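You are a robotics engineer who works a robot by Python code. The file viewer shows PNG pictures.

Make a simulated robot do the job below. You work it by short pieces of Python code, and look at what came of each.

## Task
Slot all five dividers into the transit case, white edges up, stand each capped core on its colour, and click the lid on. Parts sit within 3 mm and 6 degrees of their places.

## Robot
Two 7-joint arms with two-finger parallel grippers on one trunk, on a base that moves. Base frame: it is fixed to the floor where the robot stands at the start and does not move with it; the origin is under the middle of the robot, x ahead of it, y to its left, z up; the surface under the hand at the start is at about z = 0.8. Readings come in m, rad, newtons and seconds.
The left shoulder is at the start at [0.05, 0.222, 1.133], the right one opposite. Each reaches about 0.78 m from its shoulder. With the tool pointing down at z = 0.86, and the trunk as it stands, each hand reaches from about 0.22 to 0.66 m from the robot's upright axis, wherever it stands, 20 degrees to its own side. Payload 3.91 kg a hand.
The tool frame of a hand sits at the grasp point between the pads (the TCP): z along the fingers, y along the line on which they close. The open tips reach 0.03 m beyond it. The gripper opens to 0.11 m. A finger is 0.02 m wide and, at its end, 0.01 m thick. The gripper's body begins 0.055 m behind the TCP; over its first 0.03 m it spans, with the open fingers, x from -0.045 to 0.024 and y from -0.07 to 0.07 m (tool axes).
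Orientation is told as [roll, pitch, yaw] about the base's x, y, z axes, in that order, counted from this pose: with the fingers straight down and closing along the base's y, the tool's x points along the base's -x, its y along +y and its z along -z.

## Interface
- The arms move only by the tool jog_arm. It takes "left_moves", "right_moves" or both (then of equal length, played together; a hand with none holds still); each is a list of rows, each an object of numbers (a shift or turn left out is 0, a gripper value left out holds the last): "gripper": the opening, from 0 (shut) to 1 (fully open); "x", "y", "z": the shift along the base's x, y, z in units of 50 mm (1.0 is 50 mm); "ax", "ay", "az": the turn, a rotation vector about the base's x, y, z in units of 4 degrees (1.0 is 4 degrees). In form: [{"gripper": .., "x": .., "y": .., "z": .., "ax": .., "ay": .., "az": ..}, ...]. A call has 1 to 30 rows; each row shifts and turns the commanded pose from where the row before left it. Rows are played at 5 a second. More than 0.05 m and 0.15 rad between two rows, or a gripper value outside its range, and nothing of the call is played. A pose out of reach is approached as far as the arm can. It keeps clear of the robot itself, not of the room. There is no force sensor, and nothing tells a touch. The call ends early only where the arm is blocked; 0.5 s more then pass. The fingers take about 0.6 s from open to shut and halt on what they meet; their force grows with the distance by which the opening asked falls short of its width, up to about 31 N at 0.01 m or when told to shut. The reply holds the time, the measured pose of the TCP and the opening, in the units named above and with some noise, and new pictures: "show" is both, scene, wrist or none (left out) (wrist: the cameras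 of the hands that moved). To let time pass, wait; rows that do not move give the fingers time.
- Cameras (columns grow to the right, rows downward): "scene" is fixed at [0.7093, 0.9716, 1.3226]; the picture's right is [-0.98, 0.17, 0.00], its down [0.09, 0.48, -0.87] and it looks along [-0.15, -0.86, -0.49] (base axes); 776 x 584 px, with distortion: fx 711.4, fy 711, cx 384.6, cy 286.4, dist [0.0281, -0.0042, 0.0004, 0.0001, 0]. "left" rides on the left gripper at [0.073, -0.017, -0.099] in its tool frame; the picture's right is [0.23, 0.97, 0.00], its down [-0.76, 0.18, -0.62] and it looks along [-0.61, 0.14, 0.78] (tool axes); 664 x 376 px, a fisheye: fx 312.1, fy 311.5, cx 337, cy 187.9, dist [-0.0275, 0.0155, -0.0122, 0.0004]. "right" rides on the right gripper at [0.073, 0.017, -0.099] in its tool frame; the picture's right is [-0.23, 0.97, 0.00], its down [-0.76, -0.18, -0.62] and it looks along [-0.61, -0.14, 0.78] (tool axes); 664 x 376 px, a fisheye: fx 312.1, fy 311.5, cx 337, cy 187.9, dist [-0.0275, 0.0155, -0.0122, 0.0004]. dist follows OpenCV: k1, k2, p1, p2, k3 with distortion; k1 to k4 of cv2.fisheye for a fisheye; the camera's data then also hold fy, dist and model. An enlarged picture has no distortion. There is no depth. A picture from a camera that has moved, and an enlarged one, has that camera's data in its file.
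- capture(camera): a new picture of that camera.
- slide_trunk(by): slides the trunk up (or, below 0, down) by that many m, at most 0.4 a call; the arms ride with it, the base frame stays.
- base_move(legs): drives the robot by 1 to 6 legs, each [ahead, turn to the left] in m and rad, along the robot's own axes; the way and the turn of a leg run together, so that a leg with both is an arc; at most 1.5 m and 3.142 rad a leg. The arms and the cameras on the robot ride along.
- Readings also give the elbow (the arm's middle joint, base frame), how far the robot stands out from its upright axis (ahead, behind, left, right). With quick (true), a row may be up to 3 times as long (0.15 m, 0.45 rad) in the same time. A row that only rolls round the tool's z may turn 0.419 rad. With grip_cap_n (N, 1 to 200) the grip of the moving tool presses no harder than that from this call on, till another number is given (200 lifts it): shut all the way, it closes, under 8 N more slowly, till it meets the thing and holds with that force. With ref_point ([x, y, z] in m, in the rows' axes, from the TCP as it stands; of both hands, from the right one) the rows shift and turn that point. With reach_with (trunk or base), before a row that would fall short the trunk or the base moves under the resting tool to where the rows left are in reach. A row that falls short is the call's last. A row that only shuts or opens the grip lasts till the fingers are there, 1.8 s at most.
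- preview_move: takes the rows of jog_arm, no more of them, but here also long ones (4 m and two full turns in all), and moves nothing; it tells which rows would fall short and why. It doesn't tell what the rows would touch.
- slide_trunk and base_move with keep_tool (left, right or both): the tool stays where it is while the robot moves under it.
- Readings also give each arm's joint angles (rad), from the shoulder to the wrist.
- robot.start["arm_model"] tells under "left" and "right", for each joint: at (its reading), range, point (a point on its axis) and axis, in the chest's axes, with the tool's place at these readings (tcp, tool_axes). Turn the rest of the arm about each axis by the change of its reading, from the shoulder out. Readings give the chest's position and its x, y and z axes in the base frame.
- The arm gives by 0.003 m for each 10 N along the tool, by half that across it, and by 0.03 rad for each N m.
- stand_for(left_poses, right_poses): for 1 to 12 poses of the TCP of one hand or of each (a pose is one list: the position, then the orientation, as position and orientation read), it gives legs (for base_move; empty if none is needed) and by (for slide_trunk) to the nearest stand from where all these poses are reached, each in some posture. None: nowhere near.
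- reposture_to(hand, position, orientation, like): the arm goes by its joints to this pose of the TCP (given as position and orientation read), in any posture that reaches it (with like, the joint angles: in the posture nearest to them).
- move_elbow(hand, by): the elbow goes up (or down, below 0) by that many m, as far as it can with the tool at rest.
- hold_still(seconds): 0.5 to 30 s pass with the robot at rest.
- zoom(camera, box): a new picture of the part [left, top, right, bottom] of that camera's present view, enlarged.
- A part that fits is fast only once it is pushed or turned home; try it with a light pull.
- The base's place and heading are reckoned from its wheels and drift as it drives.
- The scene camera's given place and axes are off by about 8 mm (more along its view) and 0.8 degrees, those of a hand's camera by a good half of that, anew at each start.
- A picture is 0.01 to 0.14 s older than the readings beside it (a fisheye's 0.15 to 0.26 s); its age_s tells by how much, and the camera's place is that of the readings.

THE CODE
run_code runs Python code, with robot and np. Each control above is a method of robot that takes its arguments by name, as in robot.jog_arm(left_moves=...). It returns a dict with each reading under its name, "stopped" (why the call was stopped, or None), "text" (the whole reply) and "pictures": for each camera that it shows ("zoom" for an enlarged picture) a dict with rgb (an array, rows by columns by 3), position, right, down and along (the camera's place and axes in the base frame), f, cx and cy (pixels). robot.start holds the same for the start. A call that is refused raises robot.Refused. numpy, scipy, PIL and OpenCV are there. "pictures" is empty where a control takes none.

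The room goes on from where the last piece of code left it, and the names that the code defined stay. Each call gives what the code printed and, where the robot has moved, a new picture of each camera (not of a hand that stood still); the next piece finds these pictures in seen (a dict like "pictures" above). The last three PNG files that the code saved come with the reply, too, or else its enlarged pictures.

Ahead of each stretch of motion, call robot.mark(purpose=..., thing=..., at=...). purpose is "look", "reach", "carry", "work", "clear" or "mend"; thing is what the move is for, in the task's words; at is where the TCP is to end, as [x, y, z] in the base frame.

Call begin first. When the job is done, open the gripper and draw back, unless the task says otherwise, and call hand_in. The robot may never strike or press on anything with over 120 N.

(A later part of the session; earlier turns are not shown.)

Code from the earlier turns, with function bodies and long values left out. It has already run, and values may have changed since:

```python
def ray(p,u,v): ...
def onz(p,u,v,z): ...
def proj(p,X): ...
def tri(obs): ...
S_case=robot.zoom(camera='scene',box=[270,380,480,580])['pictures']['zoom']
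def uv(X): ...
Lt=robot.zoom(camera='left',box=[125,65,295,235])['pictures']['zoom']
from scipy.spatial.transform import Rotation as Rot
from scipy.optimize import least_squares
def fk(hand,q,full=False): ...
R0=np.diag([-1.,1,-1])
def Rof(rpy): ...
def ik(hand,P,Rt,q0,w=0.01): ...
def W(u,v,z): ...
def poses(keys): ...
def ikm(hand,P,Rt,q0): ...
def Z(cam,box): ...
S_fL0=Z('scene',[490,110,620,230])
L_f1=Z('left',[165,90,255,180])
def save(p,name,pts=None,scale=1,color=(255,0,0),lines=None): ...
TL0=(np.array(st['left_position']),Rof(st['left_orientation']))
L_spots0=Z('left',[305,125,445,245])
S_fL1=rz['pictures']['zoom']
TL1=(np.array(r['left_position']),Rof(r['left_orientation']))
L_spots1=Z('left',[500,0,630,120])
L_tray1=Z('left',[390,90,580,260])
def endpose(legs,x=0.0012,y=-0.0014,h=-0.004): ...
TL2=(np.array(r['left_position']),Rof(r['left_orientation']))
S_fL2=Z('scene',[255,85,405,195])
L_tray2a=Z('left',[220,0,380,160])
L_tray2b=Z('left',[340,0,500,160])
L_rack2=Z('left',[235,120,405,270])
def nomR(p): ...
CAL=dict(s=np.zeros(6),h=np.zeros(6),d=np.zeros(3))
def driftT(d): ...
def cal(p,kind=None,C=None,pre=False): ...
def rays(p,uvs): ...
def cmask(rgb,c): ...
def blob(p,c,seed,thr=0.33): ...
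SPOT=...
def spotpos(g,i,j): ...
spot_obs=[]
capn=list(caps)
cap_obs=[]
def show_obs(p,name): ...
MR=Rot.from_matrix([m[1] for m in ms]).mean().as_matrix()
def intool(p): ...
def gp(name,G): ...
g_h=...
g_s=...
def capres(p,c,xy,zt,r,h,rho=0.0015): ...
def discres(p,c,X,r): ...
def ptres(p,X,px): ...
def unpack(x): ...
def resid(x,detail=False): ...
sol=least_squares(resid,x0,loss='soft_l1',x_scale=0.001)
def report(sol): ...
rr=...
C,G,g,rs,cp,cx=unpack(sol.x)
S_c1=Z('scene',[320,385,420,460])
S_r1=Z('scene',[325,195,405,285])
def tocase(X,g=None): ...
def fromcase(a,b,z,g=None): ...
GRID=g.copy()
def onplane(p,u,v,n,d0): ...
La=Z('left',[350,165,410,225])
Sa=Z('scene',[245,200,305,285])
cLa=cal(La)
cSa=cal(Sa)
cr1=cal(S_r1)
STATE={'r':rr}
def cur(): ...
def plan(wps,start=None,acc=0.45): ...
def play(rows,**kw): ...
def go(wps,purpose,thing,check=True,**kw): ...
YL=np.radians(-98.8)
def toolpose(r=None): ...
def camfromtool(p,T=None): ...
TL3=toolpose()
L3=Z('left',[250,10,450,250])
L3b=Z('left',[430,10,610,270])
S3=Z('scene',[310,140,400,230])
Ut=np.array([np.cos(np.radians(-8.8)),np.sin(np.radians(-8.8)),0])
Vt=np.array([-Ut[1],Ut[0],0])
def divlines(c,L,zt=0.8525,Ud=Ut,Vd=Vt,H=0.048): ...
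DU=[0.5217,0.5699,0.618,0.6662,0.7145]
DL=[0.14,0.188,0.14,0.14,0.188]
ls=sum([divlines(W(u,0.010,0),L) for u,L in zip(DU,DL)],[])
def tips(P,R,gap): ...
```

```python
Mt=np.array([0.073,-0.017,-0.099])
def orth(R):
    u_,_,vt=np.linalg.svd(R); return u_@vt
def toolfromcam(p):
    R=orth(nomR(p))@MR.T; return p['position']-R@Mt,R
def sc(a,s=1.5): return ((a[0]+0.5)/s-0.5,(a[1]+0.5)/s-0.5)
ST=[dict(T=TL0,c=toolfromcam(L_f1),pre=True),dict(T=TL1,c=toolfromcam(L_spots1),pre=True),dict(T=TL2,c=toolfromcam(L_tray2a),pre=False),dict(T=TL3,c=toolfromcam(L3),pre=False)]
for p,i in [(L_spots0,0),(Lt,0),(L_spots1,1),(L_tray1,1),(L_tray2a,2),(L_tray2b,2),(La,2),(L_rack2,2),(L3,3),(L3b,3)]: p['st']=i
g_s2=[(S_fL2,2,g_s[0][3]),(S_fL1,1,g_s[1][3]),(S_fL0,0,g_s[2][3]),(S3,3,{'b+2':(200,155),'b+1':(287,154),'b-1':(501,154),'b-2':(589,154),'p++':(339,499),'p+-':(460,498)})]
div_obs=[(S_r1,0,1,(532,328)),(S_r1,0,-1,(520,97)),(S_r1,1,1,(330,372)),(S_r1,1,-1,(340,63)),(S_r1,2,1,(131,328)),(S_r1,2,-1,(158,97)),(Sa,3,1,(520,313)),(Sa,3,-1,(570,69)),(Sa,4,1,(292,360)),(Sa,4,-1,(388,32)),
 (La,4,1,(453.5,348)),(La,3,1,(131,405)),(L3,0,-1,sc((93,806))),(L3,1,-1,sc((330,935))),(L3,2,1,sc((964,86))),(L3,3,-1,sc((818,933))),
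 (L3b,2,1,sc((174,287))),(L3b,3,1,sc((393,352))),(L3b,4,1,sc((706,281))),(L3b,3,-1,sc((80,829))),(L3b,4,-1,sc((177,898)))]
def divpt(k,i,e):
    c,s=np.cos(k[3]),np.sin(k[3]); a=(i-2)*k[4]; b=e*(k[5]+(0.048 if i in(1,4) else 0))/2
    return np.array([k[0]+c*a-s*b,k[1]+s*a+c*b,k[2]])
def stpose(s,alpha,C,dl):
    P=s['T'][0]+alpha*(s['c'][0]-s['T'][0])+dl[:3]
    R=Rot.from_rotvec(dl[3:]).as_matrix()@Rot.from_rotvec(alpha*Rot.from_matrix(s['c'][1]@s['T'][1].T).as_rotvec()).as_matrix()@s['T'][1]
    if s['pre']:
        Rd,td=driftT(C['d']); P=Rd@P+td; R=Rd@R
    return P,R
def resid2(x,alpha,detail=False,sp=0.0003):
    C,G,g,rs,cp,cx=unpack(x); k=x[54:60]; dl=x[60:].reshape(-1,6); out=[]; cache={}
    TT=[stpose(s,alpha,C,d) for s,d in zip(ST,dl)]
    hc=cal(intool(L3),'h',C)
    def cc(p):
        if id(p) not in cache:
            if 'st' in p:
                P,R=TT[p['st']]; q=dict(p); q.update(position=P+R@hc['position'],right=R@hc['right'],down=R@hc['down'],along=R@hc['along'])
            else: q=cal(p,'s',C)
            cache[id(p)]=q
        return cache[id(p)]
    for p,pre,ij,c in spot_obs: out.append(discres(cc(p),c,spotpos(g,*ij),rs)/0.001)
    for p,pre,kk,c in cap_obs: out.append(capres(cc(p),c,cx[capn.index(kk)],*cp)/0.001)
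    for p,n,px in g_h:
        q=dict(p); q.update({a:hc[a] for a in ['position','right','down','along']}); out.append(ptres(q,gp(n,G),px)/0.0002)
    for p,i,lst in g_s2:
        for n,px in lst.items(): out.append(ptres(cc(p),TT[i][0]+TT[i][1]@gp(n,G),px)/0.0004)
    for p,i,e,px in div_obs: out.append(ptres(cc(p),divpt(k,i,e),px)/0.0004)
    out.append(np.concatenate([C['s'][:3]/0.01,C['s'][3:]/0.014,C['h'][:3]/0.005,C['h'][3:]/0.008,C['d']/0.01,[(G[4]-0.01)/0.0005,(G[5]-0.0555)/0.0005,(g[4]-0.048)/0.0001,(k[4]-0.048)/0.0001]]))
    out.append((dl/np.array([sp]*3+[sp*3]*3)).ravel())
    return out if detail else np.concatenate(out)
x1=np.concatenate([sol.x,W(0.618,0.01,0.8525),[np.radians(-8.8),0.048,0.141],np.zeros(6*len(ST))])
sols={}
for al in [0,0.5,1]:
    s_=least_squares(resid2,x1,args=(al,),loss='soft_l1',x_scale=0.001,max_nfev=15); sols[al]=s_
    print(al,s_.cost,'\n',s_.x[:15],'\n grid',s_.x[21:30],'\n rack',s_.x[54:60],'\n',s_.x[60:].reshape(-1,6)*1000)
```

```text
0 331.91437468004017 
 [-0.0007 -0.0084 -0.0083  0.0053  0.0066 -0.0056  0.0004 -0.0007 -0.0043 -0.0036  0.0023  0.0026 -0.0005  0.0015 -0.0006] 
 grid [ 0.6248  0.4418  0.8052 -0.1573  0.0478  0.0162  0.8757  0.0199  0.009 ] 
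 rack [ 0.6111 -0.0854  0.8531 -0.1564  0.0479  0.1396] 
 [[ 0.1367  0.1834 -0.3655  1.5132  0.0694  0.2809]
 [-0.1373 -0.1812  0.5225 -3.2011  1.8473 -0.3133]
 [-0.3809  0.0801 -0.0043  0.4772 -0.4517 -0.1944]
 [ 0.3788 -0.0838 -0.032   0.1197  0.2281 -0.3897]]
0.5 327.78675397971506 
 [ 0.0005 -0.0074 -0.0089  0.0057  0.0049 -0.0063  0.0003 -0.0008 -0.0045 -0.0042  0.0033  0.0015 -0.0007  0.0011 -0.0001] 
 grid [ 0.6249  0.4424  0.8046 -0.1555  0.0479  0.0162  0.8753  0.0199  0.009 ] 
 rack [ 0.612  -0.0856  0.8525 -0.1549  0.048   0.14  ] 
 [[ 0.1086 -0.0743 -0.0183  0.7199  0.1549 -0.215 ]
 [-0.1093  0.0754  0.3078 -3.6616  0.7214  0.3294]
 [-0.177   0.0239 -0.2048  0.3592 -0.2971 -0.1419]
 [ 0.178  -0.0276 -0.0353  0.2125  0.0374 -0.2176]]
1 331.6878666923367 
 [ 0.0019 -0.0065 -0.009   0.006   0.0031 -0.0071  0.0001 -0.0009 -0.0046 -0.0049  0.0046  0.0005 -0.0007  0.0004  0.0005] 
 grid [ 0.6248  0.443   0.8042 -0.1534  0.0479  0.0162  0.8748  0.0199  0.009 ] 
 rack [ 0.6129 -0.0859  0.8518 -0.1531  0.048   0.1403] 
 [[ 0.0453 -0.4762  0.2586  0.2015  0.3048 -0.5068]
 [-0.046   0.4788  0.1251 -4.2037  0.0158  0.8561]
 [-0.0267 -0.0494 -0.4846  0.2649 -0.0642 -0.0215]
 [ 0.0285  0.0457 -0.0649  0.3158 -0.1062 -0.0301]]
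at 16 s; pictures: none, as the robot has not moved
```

```python
def adopt(s_):
    global G,GRID,RACK,CAPP,CAPXY,RS,XS,HC
    XS=s_.x.copy(); C,G,GRID,RS,CAPP,CAPXY=unpack(XS); RACK=XS[54:60]; CAL.update({k:v.copy() for k,v in C.items()}); HC=cal(intool(L3),'h')
adopt(sols[0.5])
def station(p): return dict(T=toolpose(),c=toolfromcam(p),pre=False)
def est(p): return stpose(station(p),0.5,CAL,np.zeros(6))
def wcam(p,T):
    P,R=T; q=dict(p); q.update(position=P+R@HC['position'],right=R@HC['right'],down=R@HC['down'],along=R@HC['along']); return q
def rpyof(R): return Rot.from_matrix(R@R0.T).as_euler('xyz')
def as6(T): return np.r_[T[0],rpyof(T[1])]
T=stpose(ST[3],0.5,CAL,XS[60:].reshape(-1,6)[3]); print(as6(T),cur())
def go(wps,purpose,thing,start=None,check=True,acc=0.45,**kw):
    rows,Q=plan(wps,start,acc)
    if check:
        t=robot.preview_move(left_moves=rows[:30])['text']
        if 'every row is in reach' not in t: print('PREVIEW',t); return None
    robot.mark(purpose=purpose,thing=thing,at=[float(a) for a in wps[-1]['p']])
    STATE['cmd']=Q[-1].copy()
    return play(rows,**kw)
def grip(gap,**kw):
    return play([dict(gripper=float(gap/0.11))],**kw)
c=(divpt(RACK,1,1)+divpt(RACK,1,-1))/2; YL=RACK[3]-np.pi/2
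print(c,np.degrees(YL))
r=go([dict(p=[c[0],c[1],0.862],yaw=YL,v=0.08)],'reach','first long divider',start=as6(T))
r=grip(0)
```

```text
[ 0.564  -0.08    0.9036 -0.0012 -0.0004 -1.7223] [ 0.5628 -0.0798  0.9041  0.      0.001  -1.721 ]
[ 0.5646 -0.0782  0.8525] -98.8743758742912
t 17.2 uv [0.5702 0.0118 0.8614] rpy deg [ -0.1146   0.0573 -99.1217] gap 0.0281 q [1.632, 0.246, -1.899, 1.782, 1.567, -1.255, 0.105] chest z 1.1309 rows 4
t 17.7 uv [0.57   0.0116 0.8632] rpy deg [ -0.1146   0.0573 -99.1217] gap 0.0021 q [1.634, 0.248, -1.897, 1.782, 1.569, -1.257, 0.105] chest z 1.1309 rows 1
at 18 s; pictures: scene, left
```

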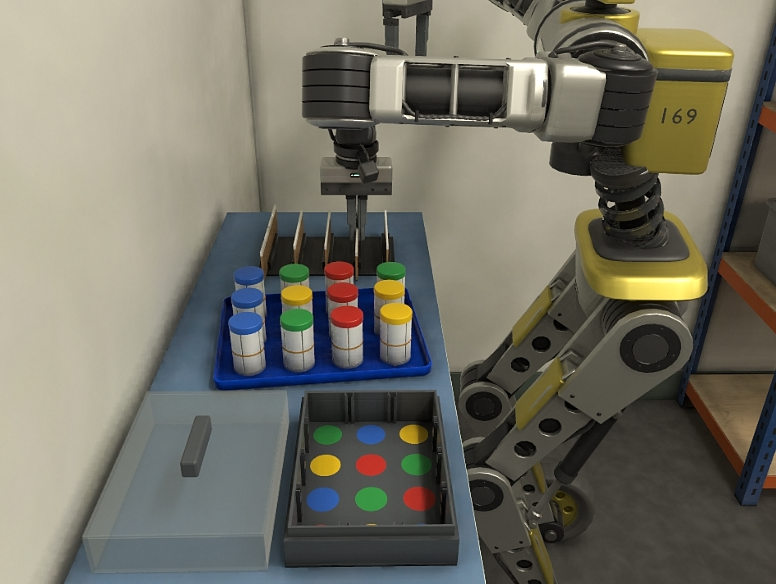

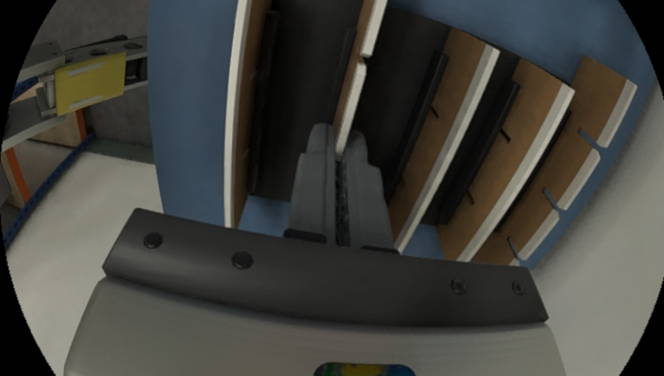

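```python
Lg=Z('left',[300,10,420,160]); Tg=est(Lg); print(as6(Tg),cur())
YC=GRID[3]-np.pi/2
tgt=fromcase(-0.024,0,0.913)
p0=Tg[0]
r=go([dict(p=[p0[0],p0[1],0.955],yaw=YL,v=0.15,rad=0.035),dict(p=[tgt[0],tgt[1],0.955],yaw=YC,rad=0.03),dict(p=tgt,yaw=YC,v=0.1)],'carry','first long divider',start=as6(Tg))
```

```text
[ 0.5653 -0.0774  0.8624 -0.0019  0.0012 -1.7308] [ 0.5648 -0.0777  0.8632 -0.002   0.001  -1.73  ]
t 21.5 uv [0.5254 0.5362 0.9122] rpy deg [  0.2292  -0.0573 -98.5487] gap 0.0021 q [1.927, 1.962, -1.92, 1.972, 1.442, -1.604, -1.381] chest z 1.1353 rows 17
at 22 s; pictures: scene, left, 071_zoom.png
```

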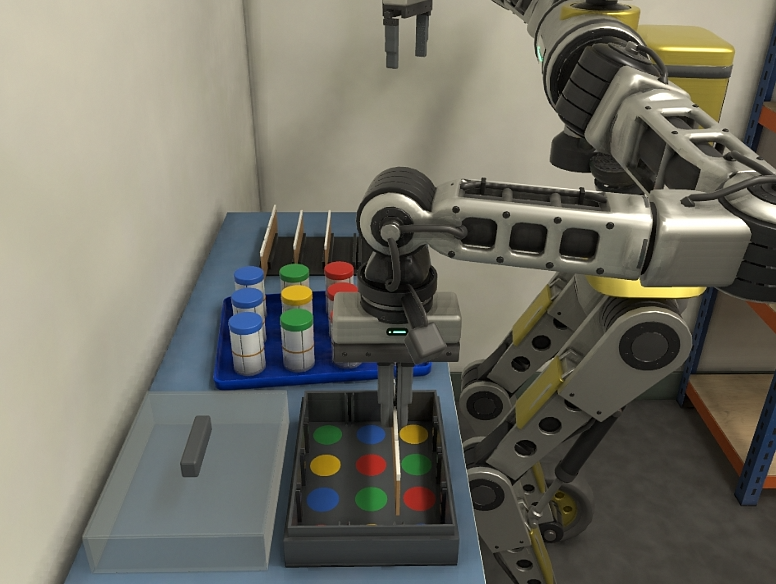

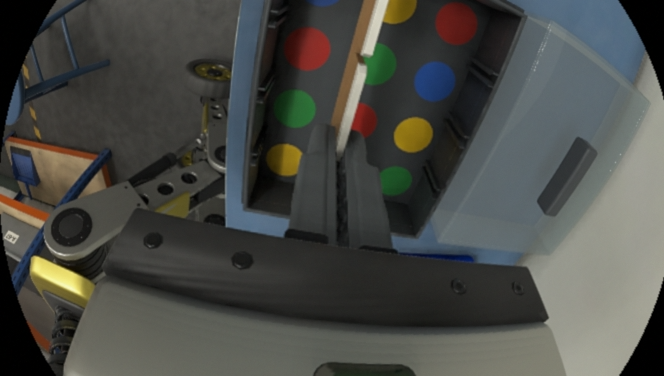

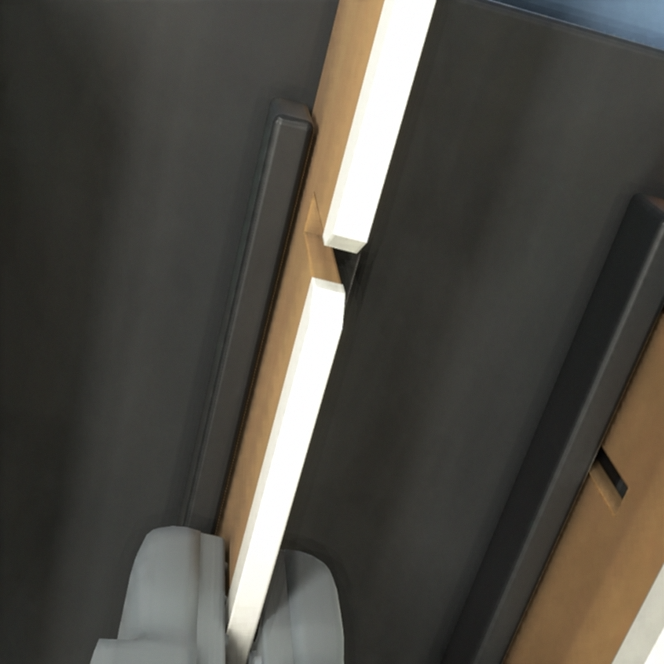

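```python
L4a=Z('left',[250,0,420,200]); L4b=Z('left',[370,0,540,220]); L4n=Z('left',[300,10,420,160])
S4=Z('scene',[340,420,450,540]); S4g=Z('scene',[325,320,475,440])
T4=est(L4a); print(as6(T4),cur(),as6(toolfromcam(L4a)))
def spots_in(p,cam,skip=(),rs_=None,thr=0.3):
    out=[]
    for ij,cn in SPOT.items():
        if ij in skip: continue
        X=spotpos(GRID,*ij); sd=proj(cam,X)[0]; c=blob(p,cn,sd,thr)
        if c is None: continue
        e=discres(cam,c,X,RS)
        if np.percentile(np.abs(e),85)<0.0035: out.append((p,False,ij,c))
    return out
new=spots_in(L4a,wcam(L4a,T4))+spots_in(L4b,wcam(L4b,T4))
for p,_,ij,c in new:
    cam=wcam(p,T4); s_=least_squares(lambda a:discres(cam,c,[a[0],a[1],GRID[2]],a[2])*1000,np.r_[spotpos(GRID,*ij)[:2],0.016],loss='soft_l1',f_scale=0.2)
    print(ij,(tocase(np.r_[s_.x[:2],0])-tocase(spotpos(GRID,*ij)))[:2]*1000,s_.x[2],np.std(s_.fun))
save(L4n,'a.png');save(S4,'b.png');save(S4g,'c.png')
```

```text
[ 0.6031  0.4473  0.9121  0.0028 -0.0023 -1.7216] [ 0.6028  0.4474  0.9122  0.004  -0.001  -1.72  ] [ 0.6034  0.4473  0.912   0.0015 -0.0035 -1.7233]
(0, 1) [0.4233 3.2675] 0.0156227531339827 0.06353753320551807
(2, 1) [-1.7297  3.2215] 0.015865689014045937 0.08038714451720609
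(0, 2) [0.4111 2.2244] 0.01557386925755254 0.0637795148966422
(2, 2) [-1.7679  2.2448] 0.01573943909952708 0.06112013951720628
(2, 2) [-1.8196  2.1962] 0.015752297742481127 0.09808729163085242
(2, 3) [-1.9096  1.1209] 0.015598070048452812 0.07741919311029921
at 22 s; pictures: a.png, b.png, c.png
```

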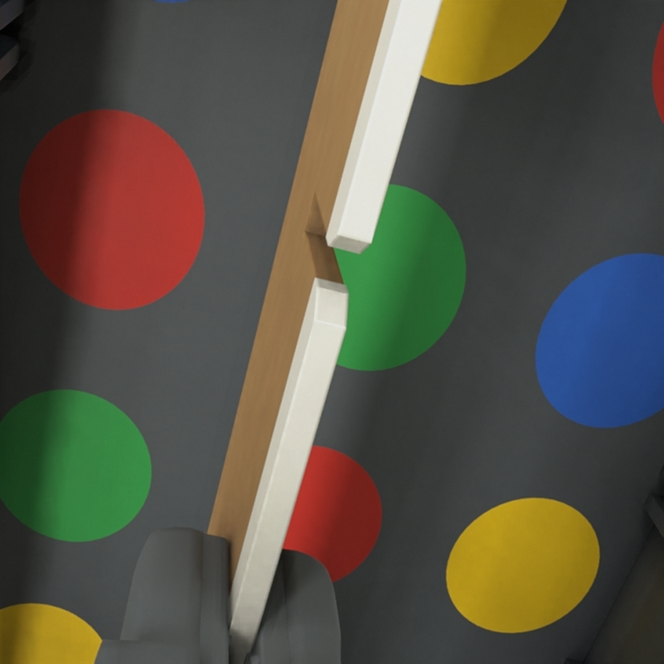

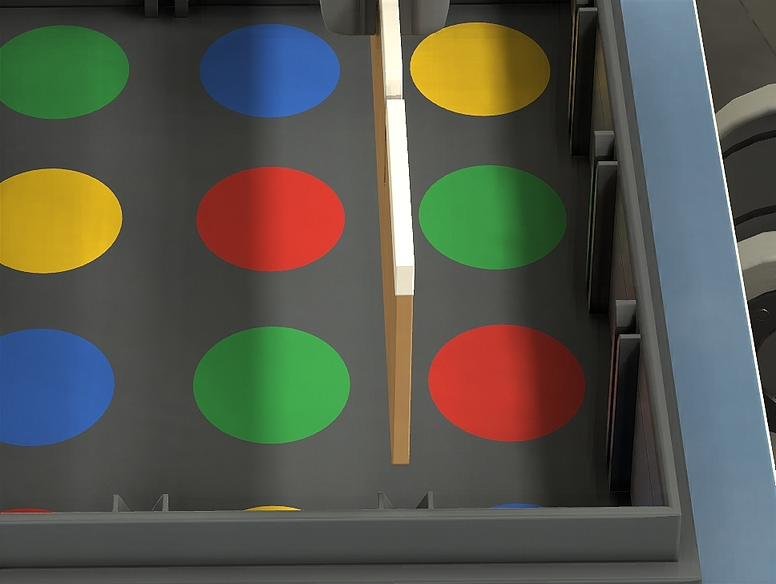

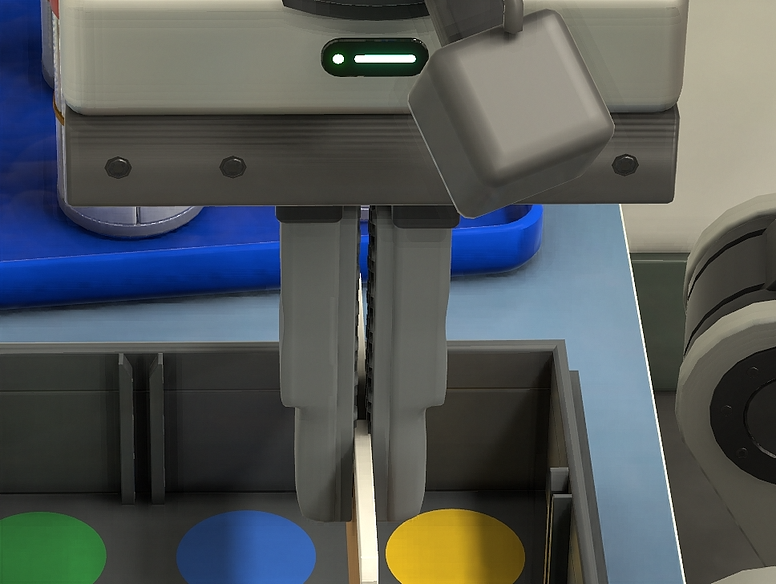

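```python
ST.append(station(L4a)); 
for p in (L4a,L4b,L4n): p['st']=4
spot_obs+=new
g_s2.append((S4g,4,{'b+2':(118,167),'b+1':(233,167),'b-2':(625,165),'p++':(352,522)}))
def rays(p,uvs):
    uvs=np.asarray(uvs,float); x=(uvs[:,0]-p['cx'])/p['f']; y=(uvs[:,1]-p['cy'])/p.get('fy',p['f'])
    k=p.get('k',0.0)
    if k!=0:
        if p['kind']=='h':
            r=np.hypot(x,y)+1e-12; s=np.tan(np.arctan(r)*(1+k))/r
        else: s=1+k
        x=x*s;y=y*s
    return x[:,None]*p['right']+y[:,None]*p['down']+p['along']
def resid3(x,alpha=0.5,detail=False,sp=0.0006,sk=0.02):
    C,G,g,rs,cp,cx=unpack(x); k=x[54:60]; kf=x[60:62]; dl=x[62:].reshape(-1,6); out=[]; cache={}
    TT=[stpose(s,alpha,C,d) for s,d in zip(ST,dl)]
    hc=cal(intool(L3),'h',C)
    def cc(p):
        if id(p) not in cache:
            if 'st' in p:
                P,R=TT[p['st']]; q=dict(p); q.update(position=P+R@hc['position'],right=R@hc['right'],down=R@hc['down'],along=R@hc['along'],k=kf[1],kind='h')
            else: q=cal(p,'s',C); q.update(k=kf[0],kind='s')
            cache[id(p)]=q
        return cache[id(p)]
    for p,pre,ij,c in spot_obs:
        e=discres(cc(p),c,spotpos(g,*ij),rs); out.append((e-0.7*e.mean())/0.0005)
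    for p,pre,kk,c in cap_obs:
        e=capres(cc(p),c,cx[capn.index(kk)],*cp); out.append((e-0.7*e.mean())/0.0008)
    for p,n,px in g_h:
        q=dict(p); q.update({a:hc[a] for a in ['position','right','down','along']},k=kf[1],kind='h'); out.append(ptres(q,gp(n,G),px)/0.0002)
    for p,i,lst in g_s2:
        for n,px in lst.items(): out.append(ptres(cc(p),TT[i][0]+TT[i][1]@gp(n,G),px)/0.0003)
    for p,i,e,px in div_obs: out.append(ptres(cc(p),divpt(k,i,e),px)/0.0003)
    out.append(np.concatenate([C['s'][:3]/0.01,C['s'][3:]/0.014,C['h'][:3]/0.005,C['h'][3:]/0.008,C['d']/0.01,[(G[4]-0.01)/0.0005,(G[5]-0.0555)/0.0005,(g[4]-0.048)/0.0002,(k[4]-0.048)/0.0002],kf/sk]))
    out.append((dl/np.array([sp]*3+[sp*4]*3)).ravel())
    return out if detail else np.concatenate(out)
x2=np.concatenate([XS[:60],[1e-6,1e-6],XS[60:],np.zeros(6)])
def rep(s_):
    x=s_.x; print('cost',s_.cost,'\n s',x[:6],'h',x[6:12],'d',x[12:15],'\n G',x[15:21],'\n grid',x[21:30],'\n rack',x[54:60],'kf',x[60:62],'\n',x[62:].reshape(-1,6)*1000)
for sk in [1e-5,0.02]:
    s_=least_squares(resid3,x2,kwargs=dict(sk=sk),loss='soft_l1',x_scale=0.001,max_nfev=20); sols[sk]=s_; rep(s_)
    print(np.round([np.sqrt(np.mean(o**2)) for o in resid3(s_.x,detail=True,sk=sk)],1))
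```

```text
cost 628.4562791035048 
 s [ 0.0004 -0.0081 -0.0084  0.0047  0.005  -0.0065] h [ 0.0002 -0.0006 -0.0043 -0.0038  0.0035  0.0018] d [-0.0003  0.0014 -0.0005] 
 G [ 0.0236  0.025   0.0456 -0.0641  0.0098  0.0554] 
 grid [ 0.6249  0.4424  0.8046 -0.1556  0.0478  0.0161  0.8751  0.0199  0.009 ] 
 rack [ 0.6121 -0.0852  0.8521 -0.1552  0.0479  0.1397] kf [ 0. -0.] 
 [[ 0.1084 -0.3647 -0.1557  1.339   0.8658  0.1933]
 [-0.1096  0.3726  0.3521 -4.4135  1.9185  0.1902]
 [-0.1935 -0.1137 -0.5197  1.927  -0.5971  0.0191]
 [ 0.3537  0.3083 -0.5024  1.8853  0.2642 -0.2089]
 [-0.122  -0.1848  4.1907 -7.9004  0.7183 -1.4534]]
[  0.3   0.3   0.3   0.3   0.2   0.3   0.2   0.2   0.3   0.2   0.2   0.3   0.3   0.2   0.3   0.6   0.5   0.6   0.8   0.7   0.5   0.2   0.3   0.4   0.2   0.3
   0.5   0.3   0.4   0.3   0.4   0.3   0.3   0.2   0.4   0.6   1.2   0.4   0.3   0.2   0.2   0.3   0.3   0.3   0.3   0.5   0.4   0.6   0.2   0.1   0.3   0.2
   0.3   0.2   0.2   0.2   0.2   0.3   0.2   0.3   0.7   0.8   0.3   0.3   0.2   0.4   1.    0.8   0.1   0.2   0.6   0.4   0.2   0.2   0.6   0.6   0.4   0.6
   1.1   0.1   0.7   0.2   0.7   0.3   0.4   0.7   0.1   0.5  94.8  95.7   1.9   2.1   1.9 126.8   0.4   0.2   0.2   0.6   0.3   0.2   0.5   0.2   0.7   0.3
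   0.8   0.2   0.4   0.5   0.2   1.1   0.2   0.8   0.4   0.1   0.5   0.5   1.5]
cost 627.2538842547556 
 s [ 0.0003 -0.0082 -0.0062  0.0045  0.0051 -0.0065] h [ 0.0002 -0.0007 -0.0046 -0.004   0.0039  0.0017] d [-0.0004  0.0013 -0.0004] 
 G [ 0.0236  0.0251  0.0456 -0.0641  0.0098  0.0555] 
 grid [ 0.6249  0.4424  0.8045 -0.1555  0.0478  0.0161  0.875   0.0199  0.009 ] 
 rack [ 0.6121 -0.0853  0.8521 -0.155   0.048   0.1398] kf [ 0.0031 -0.0011] 
 [[ 0.1306 -0.3505 -0.1707  1.0491  0.8775  0.0548]
 [-0.1321  0.3576  0.3146 -3.9895  1.7312  0.3496]
 [-0.1754 -0.0163 -0.4999  1.9054 -0.4871 -0.065 ]
 [ 0.3624  0.2783 -0.4363  1.86    0.2893 -0.2558]
 [-0.1443 -0.27    3.9809 -7.5644  0.6381 -1.518 ]]
[  0.4   0.3   0.3   0.3   0.2   0.3   0.3   0.2   0.3   0.2   0.2   0.3   0.3   0.2   0.3   0.6   0.5   0.6   0.8   0.7   0.5   0.2   0.3   0.4   0.2   0.3
   0.5   0.3   0.4   0.3   0.4   0.3   0.3   0.2   0.4   0.6   1.2   0.3   0.3   0.2   0.2   0.3   0.3   0.3   0.3   0.5   0.4   0.6   0.2   0.1   0.3   0.2
   0.3   0.2   0.2   0.2   0.2   0.3   0.2   0.3   0.3   0.5   0.2   0.2   0.3   0.5   1.    0.7   0.2   0.2   0.5   0.4   0.2   0.3   0.6   0.5   0.3   0.5
   1.3   0.1   0.7   0.2   0.8   0.4   0.4   0.6   0.1   0.5  94.8  95.8   1.7   1.9   1.8 126.9   0.4   0.2   0.2   0.5   0.3   0.2   0.4   0.2   0.6   0.4
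   0.7   0.1   0.4   0.5   0.2   1.1   0.2   0.8   0.4   0.1   0.5   0.5   1.4]
at 22 s; pictures: none, as the robot has not moved
```

```python
def rest(t=0.5):
    STATE['r']=robot.hold_still(seconds=t); return STATE['r']
print(cur()); rest(); print(cur())
L4a=Z('left',[250,0,420,200]); L4b=Z('left',[370,0,540,220]); L4n=Z('left',[300,10,420,160])
S4=Z('scene',[340,420,450,540]); S4g=Z('scene',[325,320,475,440])
T4=est(L4a); print(as6(T4),cur(),as6(toolfromcam(L4a)))
new=spots_in(L4a,wcam(L4a,T4))+spots_in(L4b,wcam(L4b,T4))
for p,_,ij,c in new:
    cam=wcam(p,T4); s_=least_squares(lambda a:discres(cam,c,[a[0],a[1],GRID[2]],a[2])*1000,np.r_[spotpos(GRID,*ij)[:2],0.016],loss='soft_l1',f_scale=0.2)
    print(ij,(tocase(np.r_[s_.x[:2],0])-tocase(spotpos(GRID,*ij)))[:2]*1000,s_.x[2],np.std(s_.fun))
save(L4n,'a.png');save(S4,'b.png');save(S4g,'c.png')
```

```text
[ 0.6028  0.4474  0.9122  0.004  -0.001  -1.72  ]
[ 0.6027  0.4471  0.9125  0.004  -0.002  -1.72  ]
[ 0.603   0.4471  0.9124  0.0029 -0.003  -1.7214] [ 0.6027  0.4471  0.9125  0.004  -0.002  -1.72  ] [ 0.6033  0.4471  0.9122  0.0019 -0.0039 -1.7228]
(0, 0) [-0.0202  1.3679] 0.016059196637244626 1.1709248059153732
(2, 0) [0.0499 1.4866] 0.0157015846248515 1.2856504575089116
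(0, 1) [0.1702 1.2283] 0.01589594061691452 0.07723340973401029
(2, 1) [-0.2986  1.1791] 0.016144796288840125 0.08827308785887221
(0, 2) [0.2231 1.048 ] 0.015851816915702092 0.0729711282106156
(2, 2) [-0.3528  1.0585] 0.0160018270796032 0.06171416080451368
(2, 0) [-0.0759  1.5238] 0.015720667050886122 1.2836421419508062
(2, 1) [-0.4054  1.2098] 0.01619843817686206 0.09396131388638386
(2, 2) [-0.6941  1.004 ] 0.01587651724092559 0.9120221611457077
(2, 3) [-0.4579  0.7642] 0.015865661314101734 0.06342600922646238
at 22 s; pictures: scene, a.png, b.png, c.png
```

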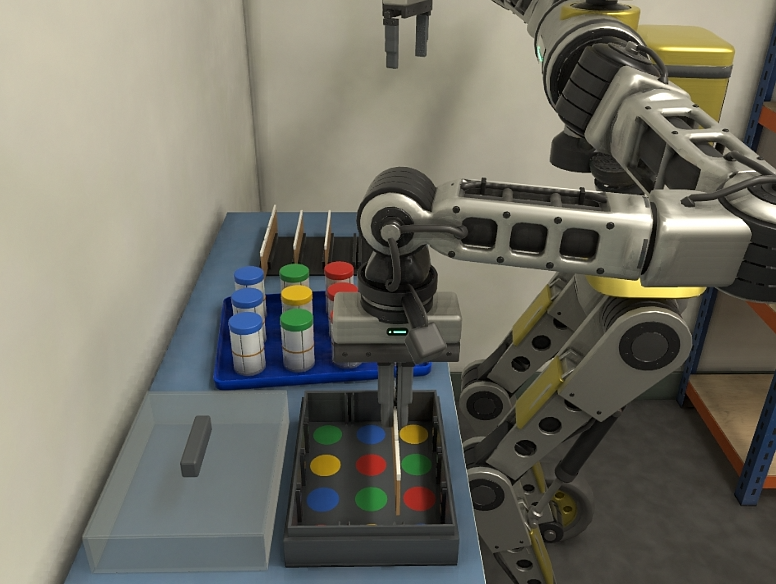

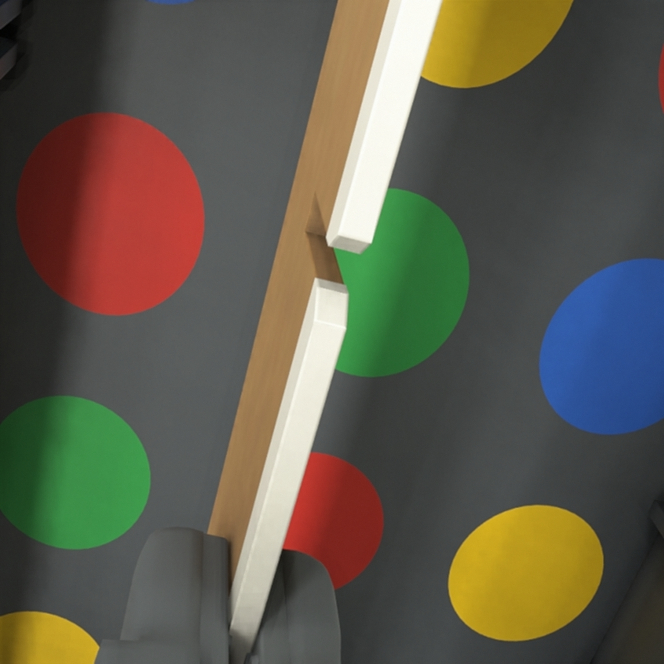

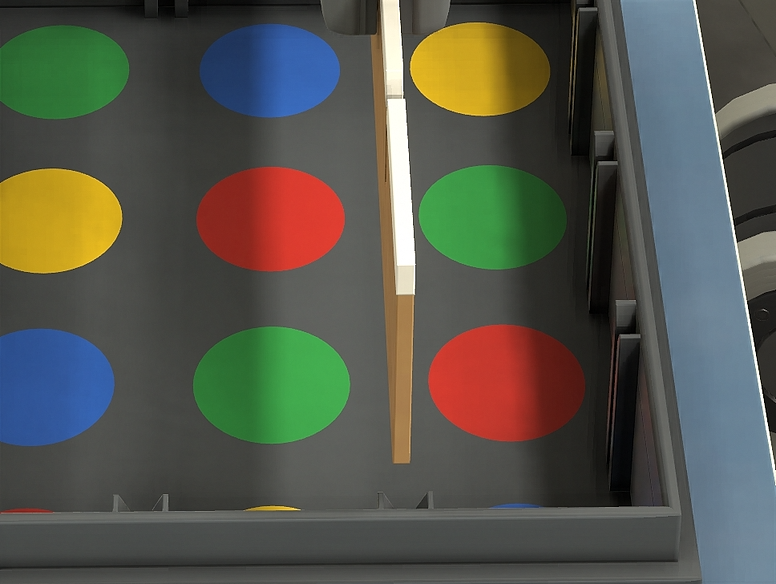

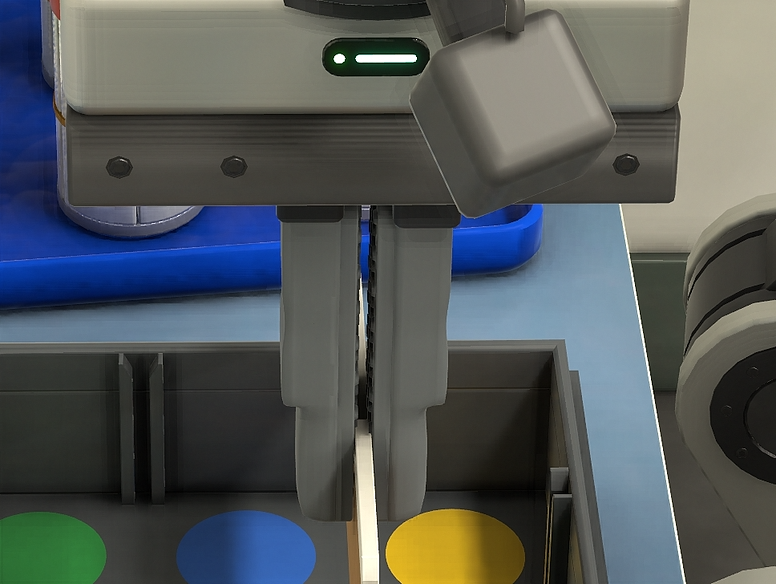

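```python
spot_obs=[o for o in spot_obs if o[0].get('st')!=4]
ST[4]=station(L4a)
for p in (L4a,L4b,L4n): p['st']=4
spot_obs+=[o for o in new if o[2] in [(0,1),(2,1),(0,2),(2,3)] or (o[2]==(2,2) and o[0] is L4a)]
g_s2[3]=(S3,3,{k:v for k,v in g_s2[3][2].items() if k[0]=='b'})
g_s2[4]=(S4g,4,{'b+2':(119.3,167),'b+1':(234,167),'b-2':(626,164.5)})
x2=sols[1e-5].x.copy(); x2[62:]=0
s_=least_squares(resid3,x2,kwargs=dict(sk=1e-5),loss='soft_l1',x_scale=0.001,max_nfev=25); rep(s_)
print(np.round([np.sqrt(np.mean(o**2)) for o in resid3(s_.x,detail=True,sk=1e-5)],1))
adopt(s_); T4=stpose(ST[4],0.5,CAL,XS[62:].reshape(-1,6)[4]); print(as6(T4))
cw=wcam(L4n,T4); cs=cal(S4)
X,e=tri([(cw,352,239),(cs,396,98.5)]); print('notch edge',tocase(X),e,'tool',T4[1].T@(X-T4[0]))
zt=X[2]
X2=onz(cw,330,324,zt); print('other edge',tocase(X2),'notch centre',tocase((X+X2)/2))
print('end top',tocase(onz(cs,405,265,zt)),'bottom',tocase(onz(cs,402,463,zt-0.048)),tocase(onz(cs,402,463,zt-0.046)))
print('line',tocase(onz(cw,421,0,zt)),tocase(onz(cw,250,620,zt)))
print('near rib tops',tocase(onz(cs,381,492,0.846)),tocase(onz(cs,430,492,0.846)),'rim inner',tocase(onz(cs,400,509,0.846)))
```

```text
cost 156.4267601729412 
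 s [ 0.     -0.007  -0.011   0.0056  0.0055 -0.0064] h [ 0.0001 -0.0004 -0.0049 -0.0022  0.004   0.0017] d [-0.001   0.0022 -0.0011] 
 G [ 0.0235  0.0251  0.0458 -0.0645  0.0098  0.0557] 
 grid [ 0.6251  0.4434  0.8042 -0.156   0.0479  0.0162  0.8749  0.0199  0.0091] 
 rack [ 0.6121 -0.0851  0.8523 -0.1554  0.048   0.14  ] kf [ 0. -0.] 
 [[ 0.2043 -0.2258 -0.0027  1.5047 -1.0112  0.1862]
 [-0.2086  0.2353  0.4025 -6.0268  1.4666  0.1247]
 [-0.0681 -0.0474 -0.4986  0.4446 -0.2797 -0.5167]
 [ 0.244   0.2186 -0.5446  0.7103  0.5055 -0.5587]
 [-0.1626 -0.1873  0.5998  2.0304 -0.9438 -0.2042]]
[0.3 0.3 0.3 0.3 0.2 0.3 0.2 0.2 0.3 0.2 0.2 0.3 0.3 0.2 0.3 0.6 0.5 0.6 0.8 0.7 0.5 0.2 0.2 0.2 0.1 0.2 0.2 0.3 0.4 0.3 0.5 0.3 0.3 0.2 0.4 0.6 1.3 0.4 0.3
 0.3 0.2 0.3 0.3 0.3 0.3 0.5 0.4 0.6 0.2 0.1 0.3 0.2 0.3 0.2 0.2 0.2 0.2 0.3 0.2 0.3 0.6 0.7 0.3 0.4 0.2 0.2 0.6 0.4 0.2 0.1 0.4 0.2 0.5 0.5 0.3 0.3 0.3 0.5
 0.9 0.2 0.9 0.3 0.5 0.4 0.3 0.5 0.1 0.4 0.2 0.  0.4 0.5 0.3 0.1 0.3 0.3 0.3 0.4 0.1 0.4 0.3 0.7 0.3 0.4 0.5 0.2 0.9 0.2 0.8 0.4 0.3 0.4 0.4 0.6]
[ 0.6028  0.4469  0.913   0.0036 -0.0008 -1.7216]
notch edge [-0.023   0.0521  0.9042] [np.float64(2.409121970515438e-05), np.float64(2.409121970522011e-05)] tool [ 0.0522 -0.0001  0.0087]
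other edge [-0.0228  0.0444  0.9042] notch centre [-0.0229  0.0483  0.9042]
end top [-0.023   0.0946  0.9042] bottom [-0.0233  0.0941  0.8562] [-0.0232  0.096   0.8582]
line [-0.023   0.0708  0.9042] [-0.0222  0.011   0.9042]
near rib tops [-0.0198  0.0913  0.846 ] [-0.0287  0.0915  0.846 ] rim inner [-0.0231  0.0953  0.846 ]
at 22 s; pictures: none, as the robot has not moved
```

```python
YC=GRID[3]-np.pi/2
a0=tocase(T4[0]); print(a0)
rp=[-0.001,0.0005,YC]
r=go([dict(p=fromcase(a0[0]-0.0012,a0[1]-0.0002,a0[2]-0.004),rpy=rp,v=0.02,rad=0.002),dict(p=fromcase(a0[0]-0.0012,a0[1]-0.0002,a0[2]-0.022),rpy=rp,v=0.03)],'carry','first long divider',start=as6(T4))
rest(); print(tocase(cur()[:3]),cur()[3:])
L5n=Z('left',[300,10,420,160]); S5=Z('scene',[340,450,450,560])
print(tocase(est(L5n)[0]))
```

```text
[-0.0226 -0.      0.913 ]
t 23.3 uv [0.5228 0.5384 0.8934] rpy deg [  0.1719  -0.4011 -99.0071] gap 0.0021 q [1.908, 1.967, -1.96, 1.962, 1.431, -1.545, -1.396] chest z 1.1324 rows 4
[-0.0254  0.0026  0.8932] [ 0.003 -0.007 -1.728]
[-0.0252  0.0021  0.8928]
at 24 s; pictures: scene, left, 090_zoom.png, 091_zoom.png
```

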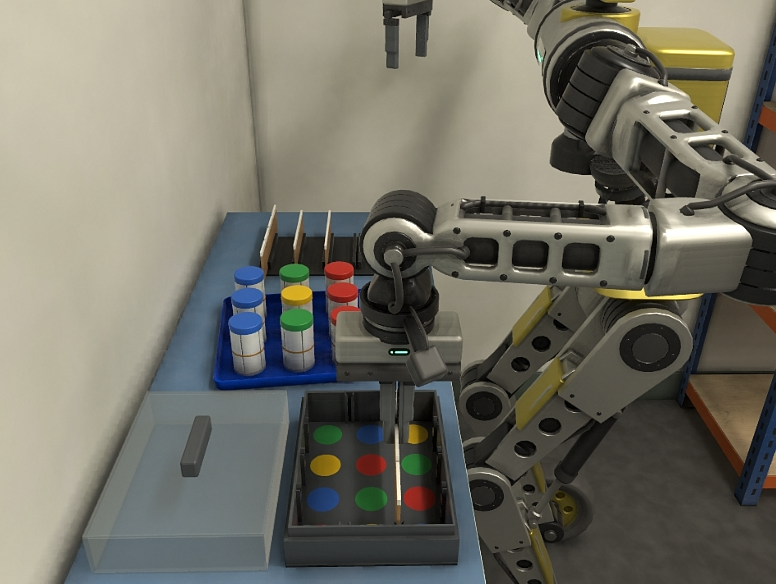

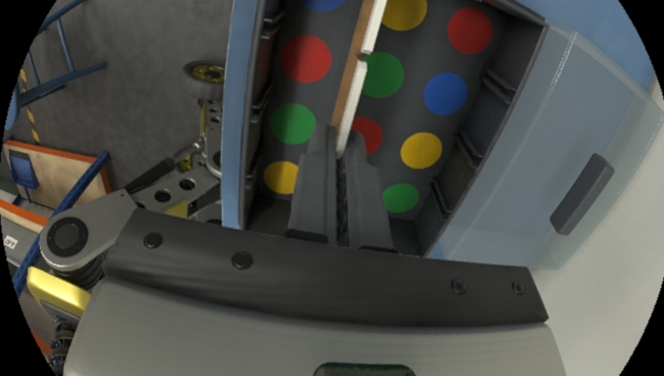

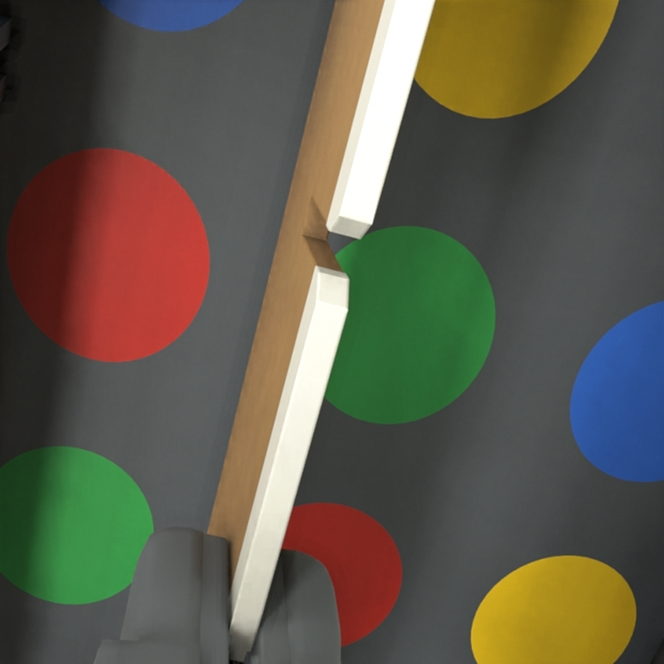

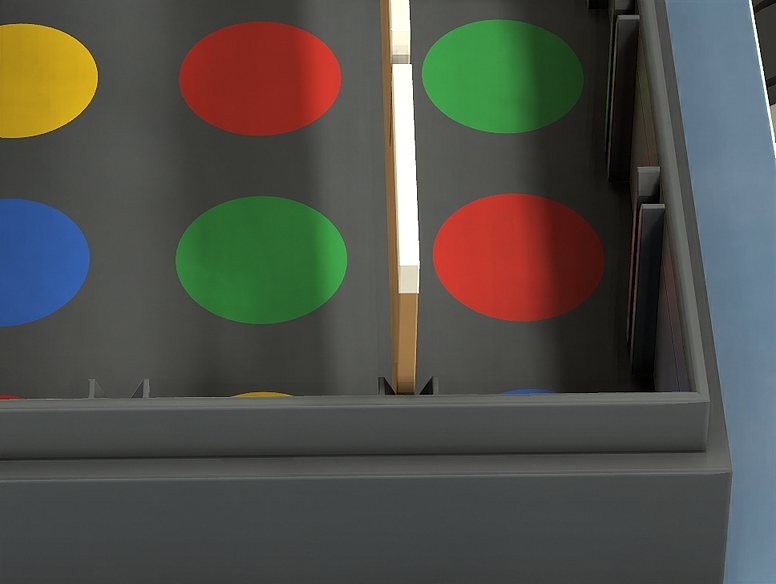

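```python
def locate(T,zs,g=None,prior=(0.001,0.004),verbose=True,thr=0.3):
    """tool pose from spots seen in hand zooms"""
    obs=[]
    for p in zs: obs+=spots_in(p,wcam(p,T),thr=thr)
    def mk(d): return T[0]+d[:3],Rot.from_rotvec(d[3:6]).as_matrix()@T[1]
    def f(d):
        Tn=mk(d); return np.concatenate([discres(wcam(p,Tn),c,spotpos(GRID,*ij),d[6])/0.0002 for p,_,ij,c in obs]+[d[:3]/prior[0],d[3:6]/prior[1]])
    s=least_squares(f,np.r_[np.zeros(6),0.016],loss='cauchy',x_scale=0.001)
    if verbose: print('locate',[o[2] for o in obs],s.x*1000,'med res',np.median(np.abs(s.fun))*0.2)
    return mk(s.x)
L5a=Z('left',[250,0,420,210]); L5b=Z('left',[370,0,540,220])
T4l=locate(T4,[L4a,L4b]); print(tocase(T4l[0]),rpyof(T4l[1]))
T5=locate(est(L5n),[L5a,L5b]); print(tocase(T5[0]),rpyof(T5[1]))
cw=wcam(L5n,T5); cs=cal(S5)
X,e=tri([(cw,352,222),(cs,402,64)]); print('notch edge',tocase(X),e,'tool',T5[1].T@(X-T5[0]))
o,d=ray(cs,409,265)
for z in np.arange(0.876,0.886,0.001):
    E=onz(cs,409,265,z); print(z,tocase(E),np.linalg.norm(E-X))
S5g=Z('scene',[345,340,465,460]); L5f=Z('left',[270,150,400,260])
```

```text
locate [(0, 0), (2, 0), (0, 1), (2, 1), (0, 2), (2, 2), (2, 0), (2, 1), (2, 2), (2, 3)] [ 0.0913 -0.0397  0.0415  0.3665  0.5312  0.0714 16.0742] med res 0.11106796699642506
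[-0.0225 -0.0001  0.913 ] [ 0.003  -0.0005 -1.7215]
locate [(2, 0), (0, 1), (2, 1), (0, 2), (2, 2), (2, 0), (2, 1), (2, 3)] [ 1.1219 -0.5299  0.9625 -0.2788  0.2875 -0.7921 16.0513] med res 0.10277066528854156
[-0.024   0.0018  0.8938] [ 0.0027 -0.0073 -1.7297]
notch edge [-0.024   0.0544  0.8806] [np.float64(0.0001732058770264623), np.float64(0.00017320587702655447)] tool [ 0.0528 -0.0001  0.0128]
0.876 [-0.0239  0.0956  0.876 ] 0.041446891109348426
0.877 [-0.0238  0.0966  0.877 ] 0.0423162136528786
0.878 [-0.0237  0.0975  0.878 ] 0.04321314514907939
0.879 [-0.0237  0.0985  0.879 ] 0.0441360024232846
0.88 [-0.0236  0.0995  0.88  ] 0.0450831933941511
0.881 [-0.0236  0.1005  0.881 ] 0.04605321664980771
0.882 [-0.0235  0.1014  0.882 ] 0.04704465986110728
0.883 [-0.0235  0.1024  0.883 ] 0.048056197306631354
0.884 [-0.0234  0.1034  0.884 ] 0.04908658674397662
0.885 [-0.0234  0.1043  0.885 ] 0.05013466582363398
0.886 [-0.0233  0.1053  0.886 ] 0.05119934820673425
at 24 s; pictures: 094_zoom.png, 095_zoom.png, 096_zoom.png
```

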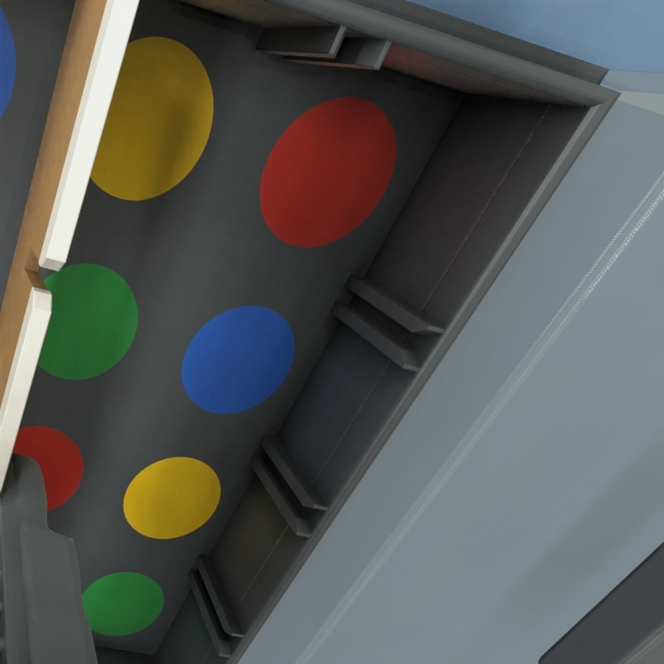

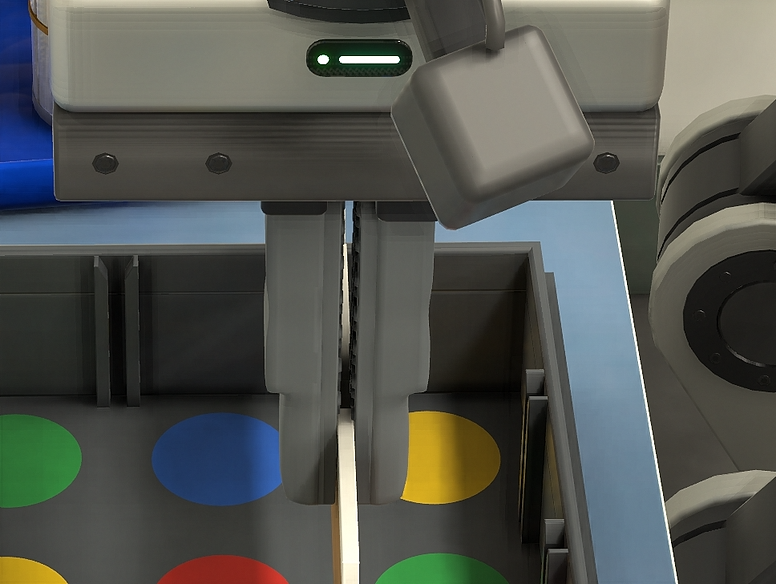

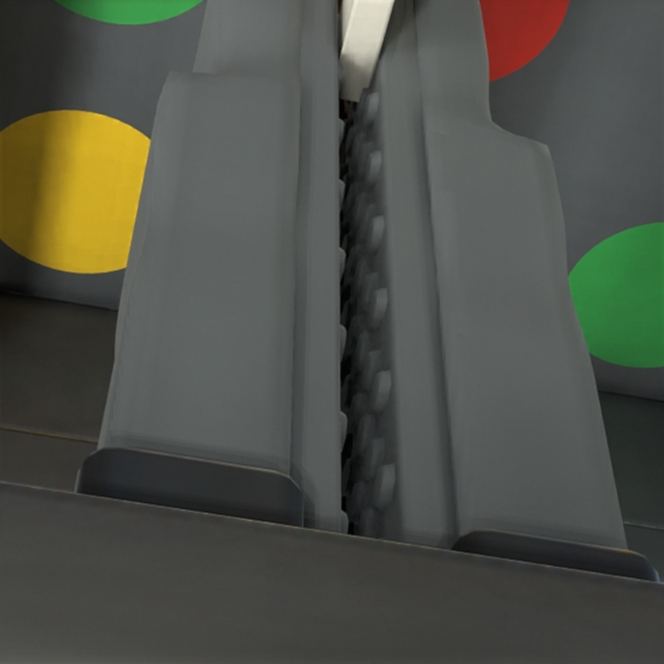

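```python
def casecheck(p=None,g0=None,verbose=True):
    p=p or Z('scene',[270,380,480,580]); cam=cal(p); obs=spots_in(p,cam)
    def f(d):
        g=GRID.copy(); g[0]+=d[0]; g[1]+=d[1]; g[3]+=d[2]
        return np.concatenate([discres(cam,c,spotpos(g,*ij),d[3])/0.0002 for _,_,ij,c in obs])
    s=least_squares(f,[0,0,0,0.016],loss='cauchy',x_scale=0.001)
    if verbose: print('case shift',[o[2] for o in obs],s.x*1000)
    return s.x
casecheck(S_case); casecheck()
# finer look at the rims
Sx=Z('scene',[370,500,430,560])
c_=cal(S_c1); print('far rim inner edge / outer edge',[tocase(onz(c_,400,y,0.846)) for y in (41,58)], 'wall foot',tocase(onz(c_,400,282,GRID[2])))
Sy=Z('scene',[335,385,375,430])
```

```text
case shift [(0, 0), (1, 0), (2, 0), (0, 1), (1, 1), (2, 1), (0, 2), (1, 2), (2, 2)] [ 0.0028 -0.0094  0.1518 16.1086]
case shift [(2, 0), (0, 1), (1, 1), (2, 1), (0, 2), (1, 2), (2, 2)] [-0.1248 -0.2286  1.9015 16.0643]
far rim inner edge / outer edge [array([-0.0011, -0.097 ,  0.846 ]), array([-0.0011, -0.0931,  0.846 ])] wall foot [-0.0011 -0.094   0.8042]
at 24 s; pictures: 097_zoom.png, 098_zoom.png, 099_zoom.png
```

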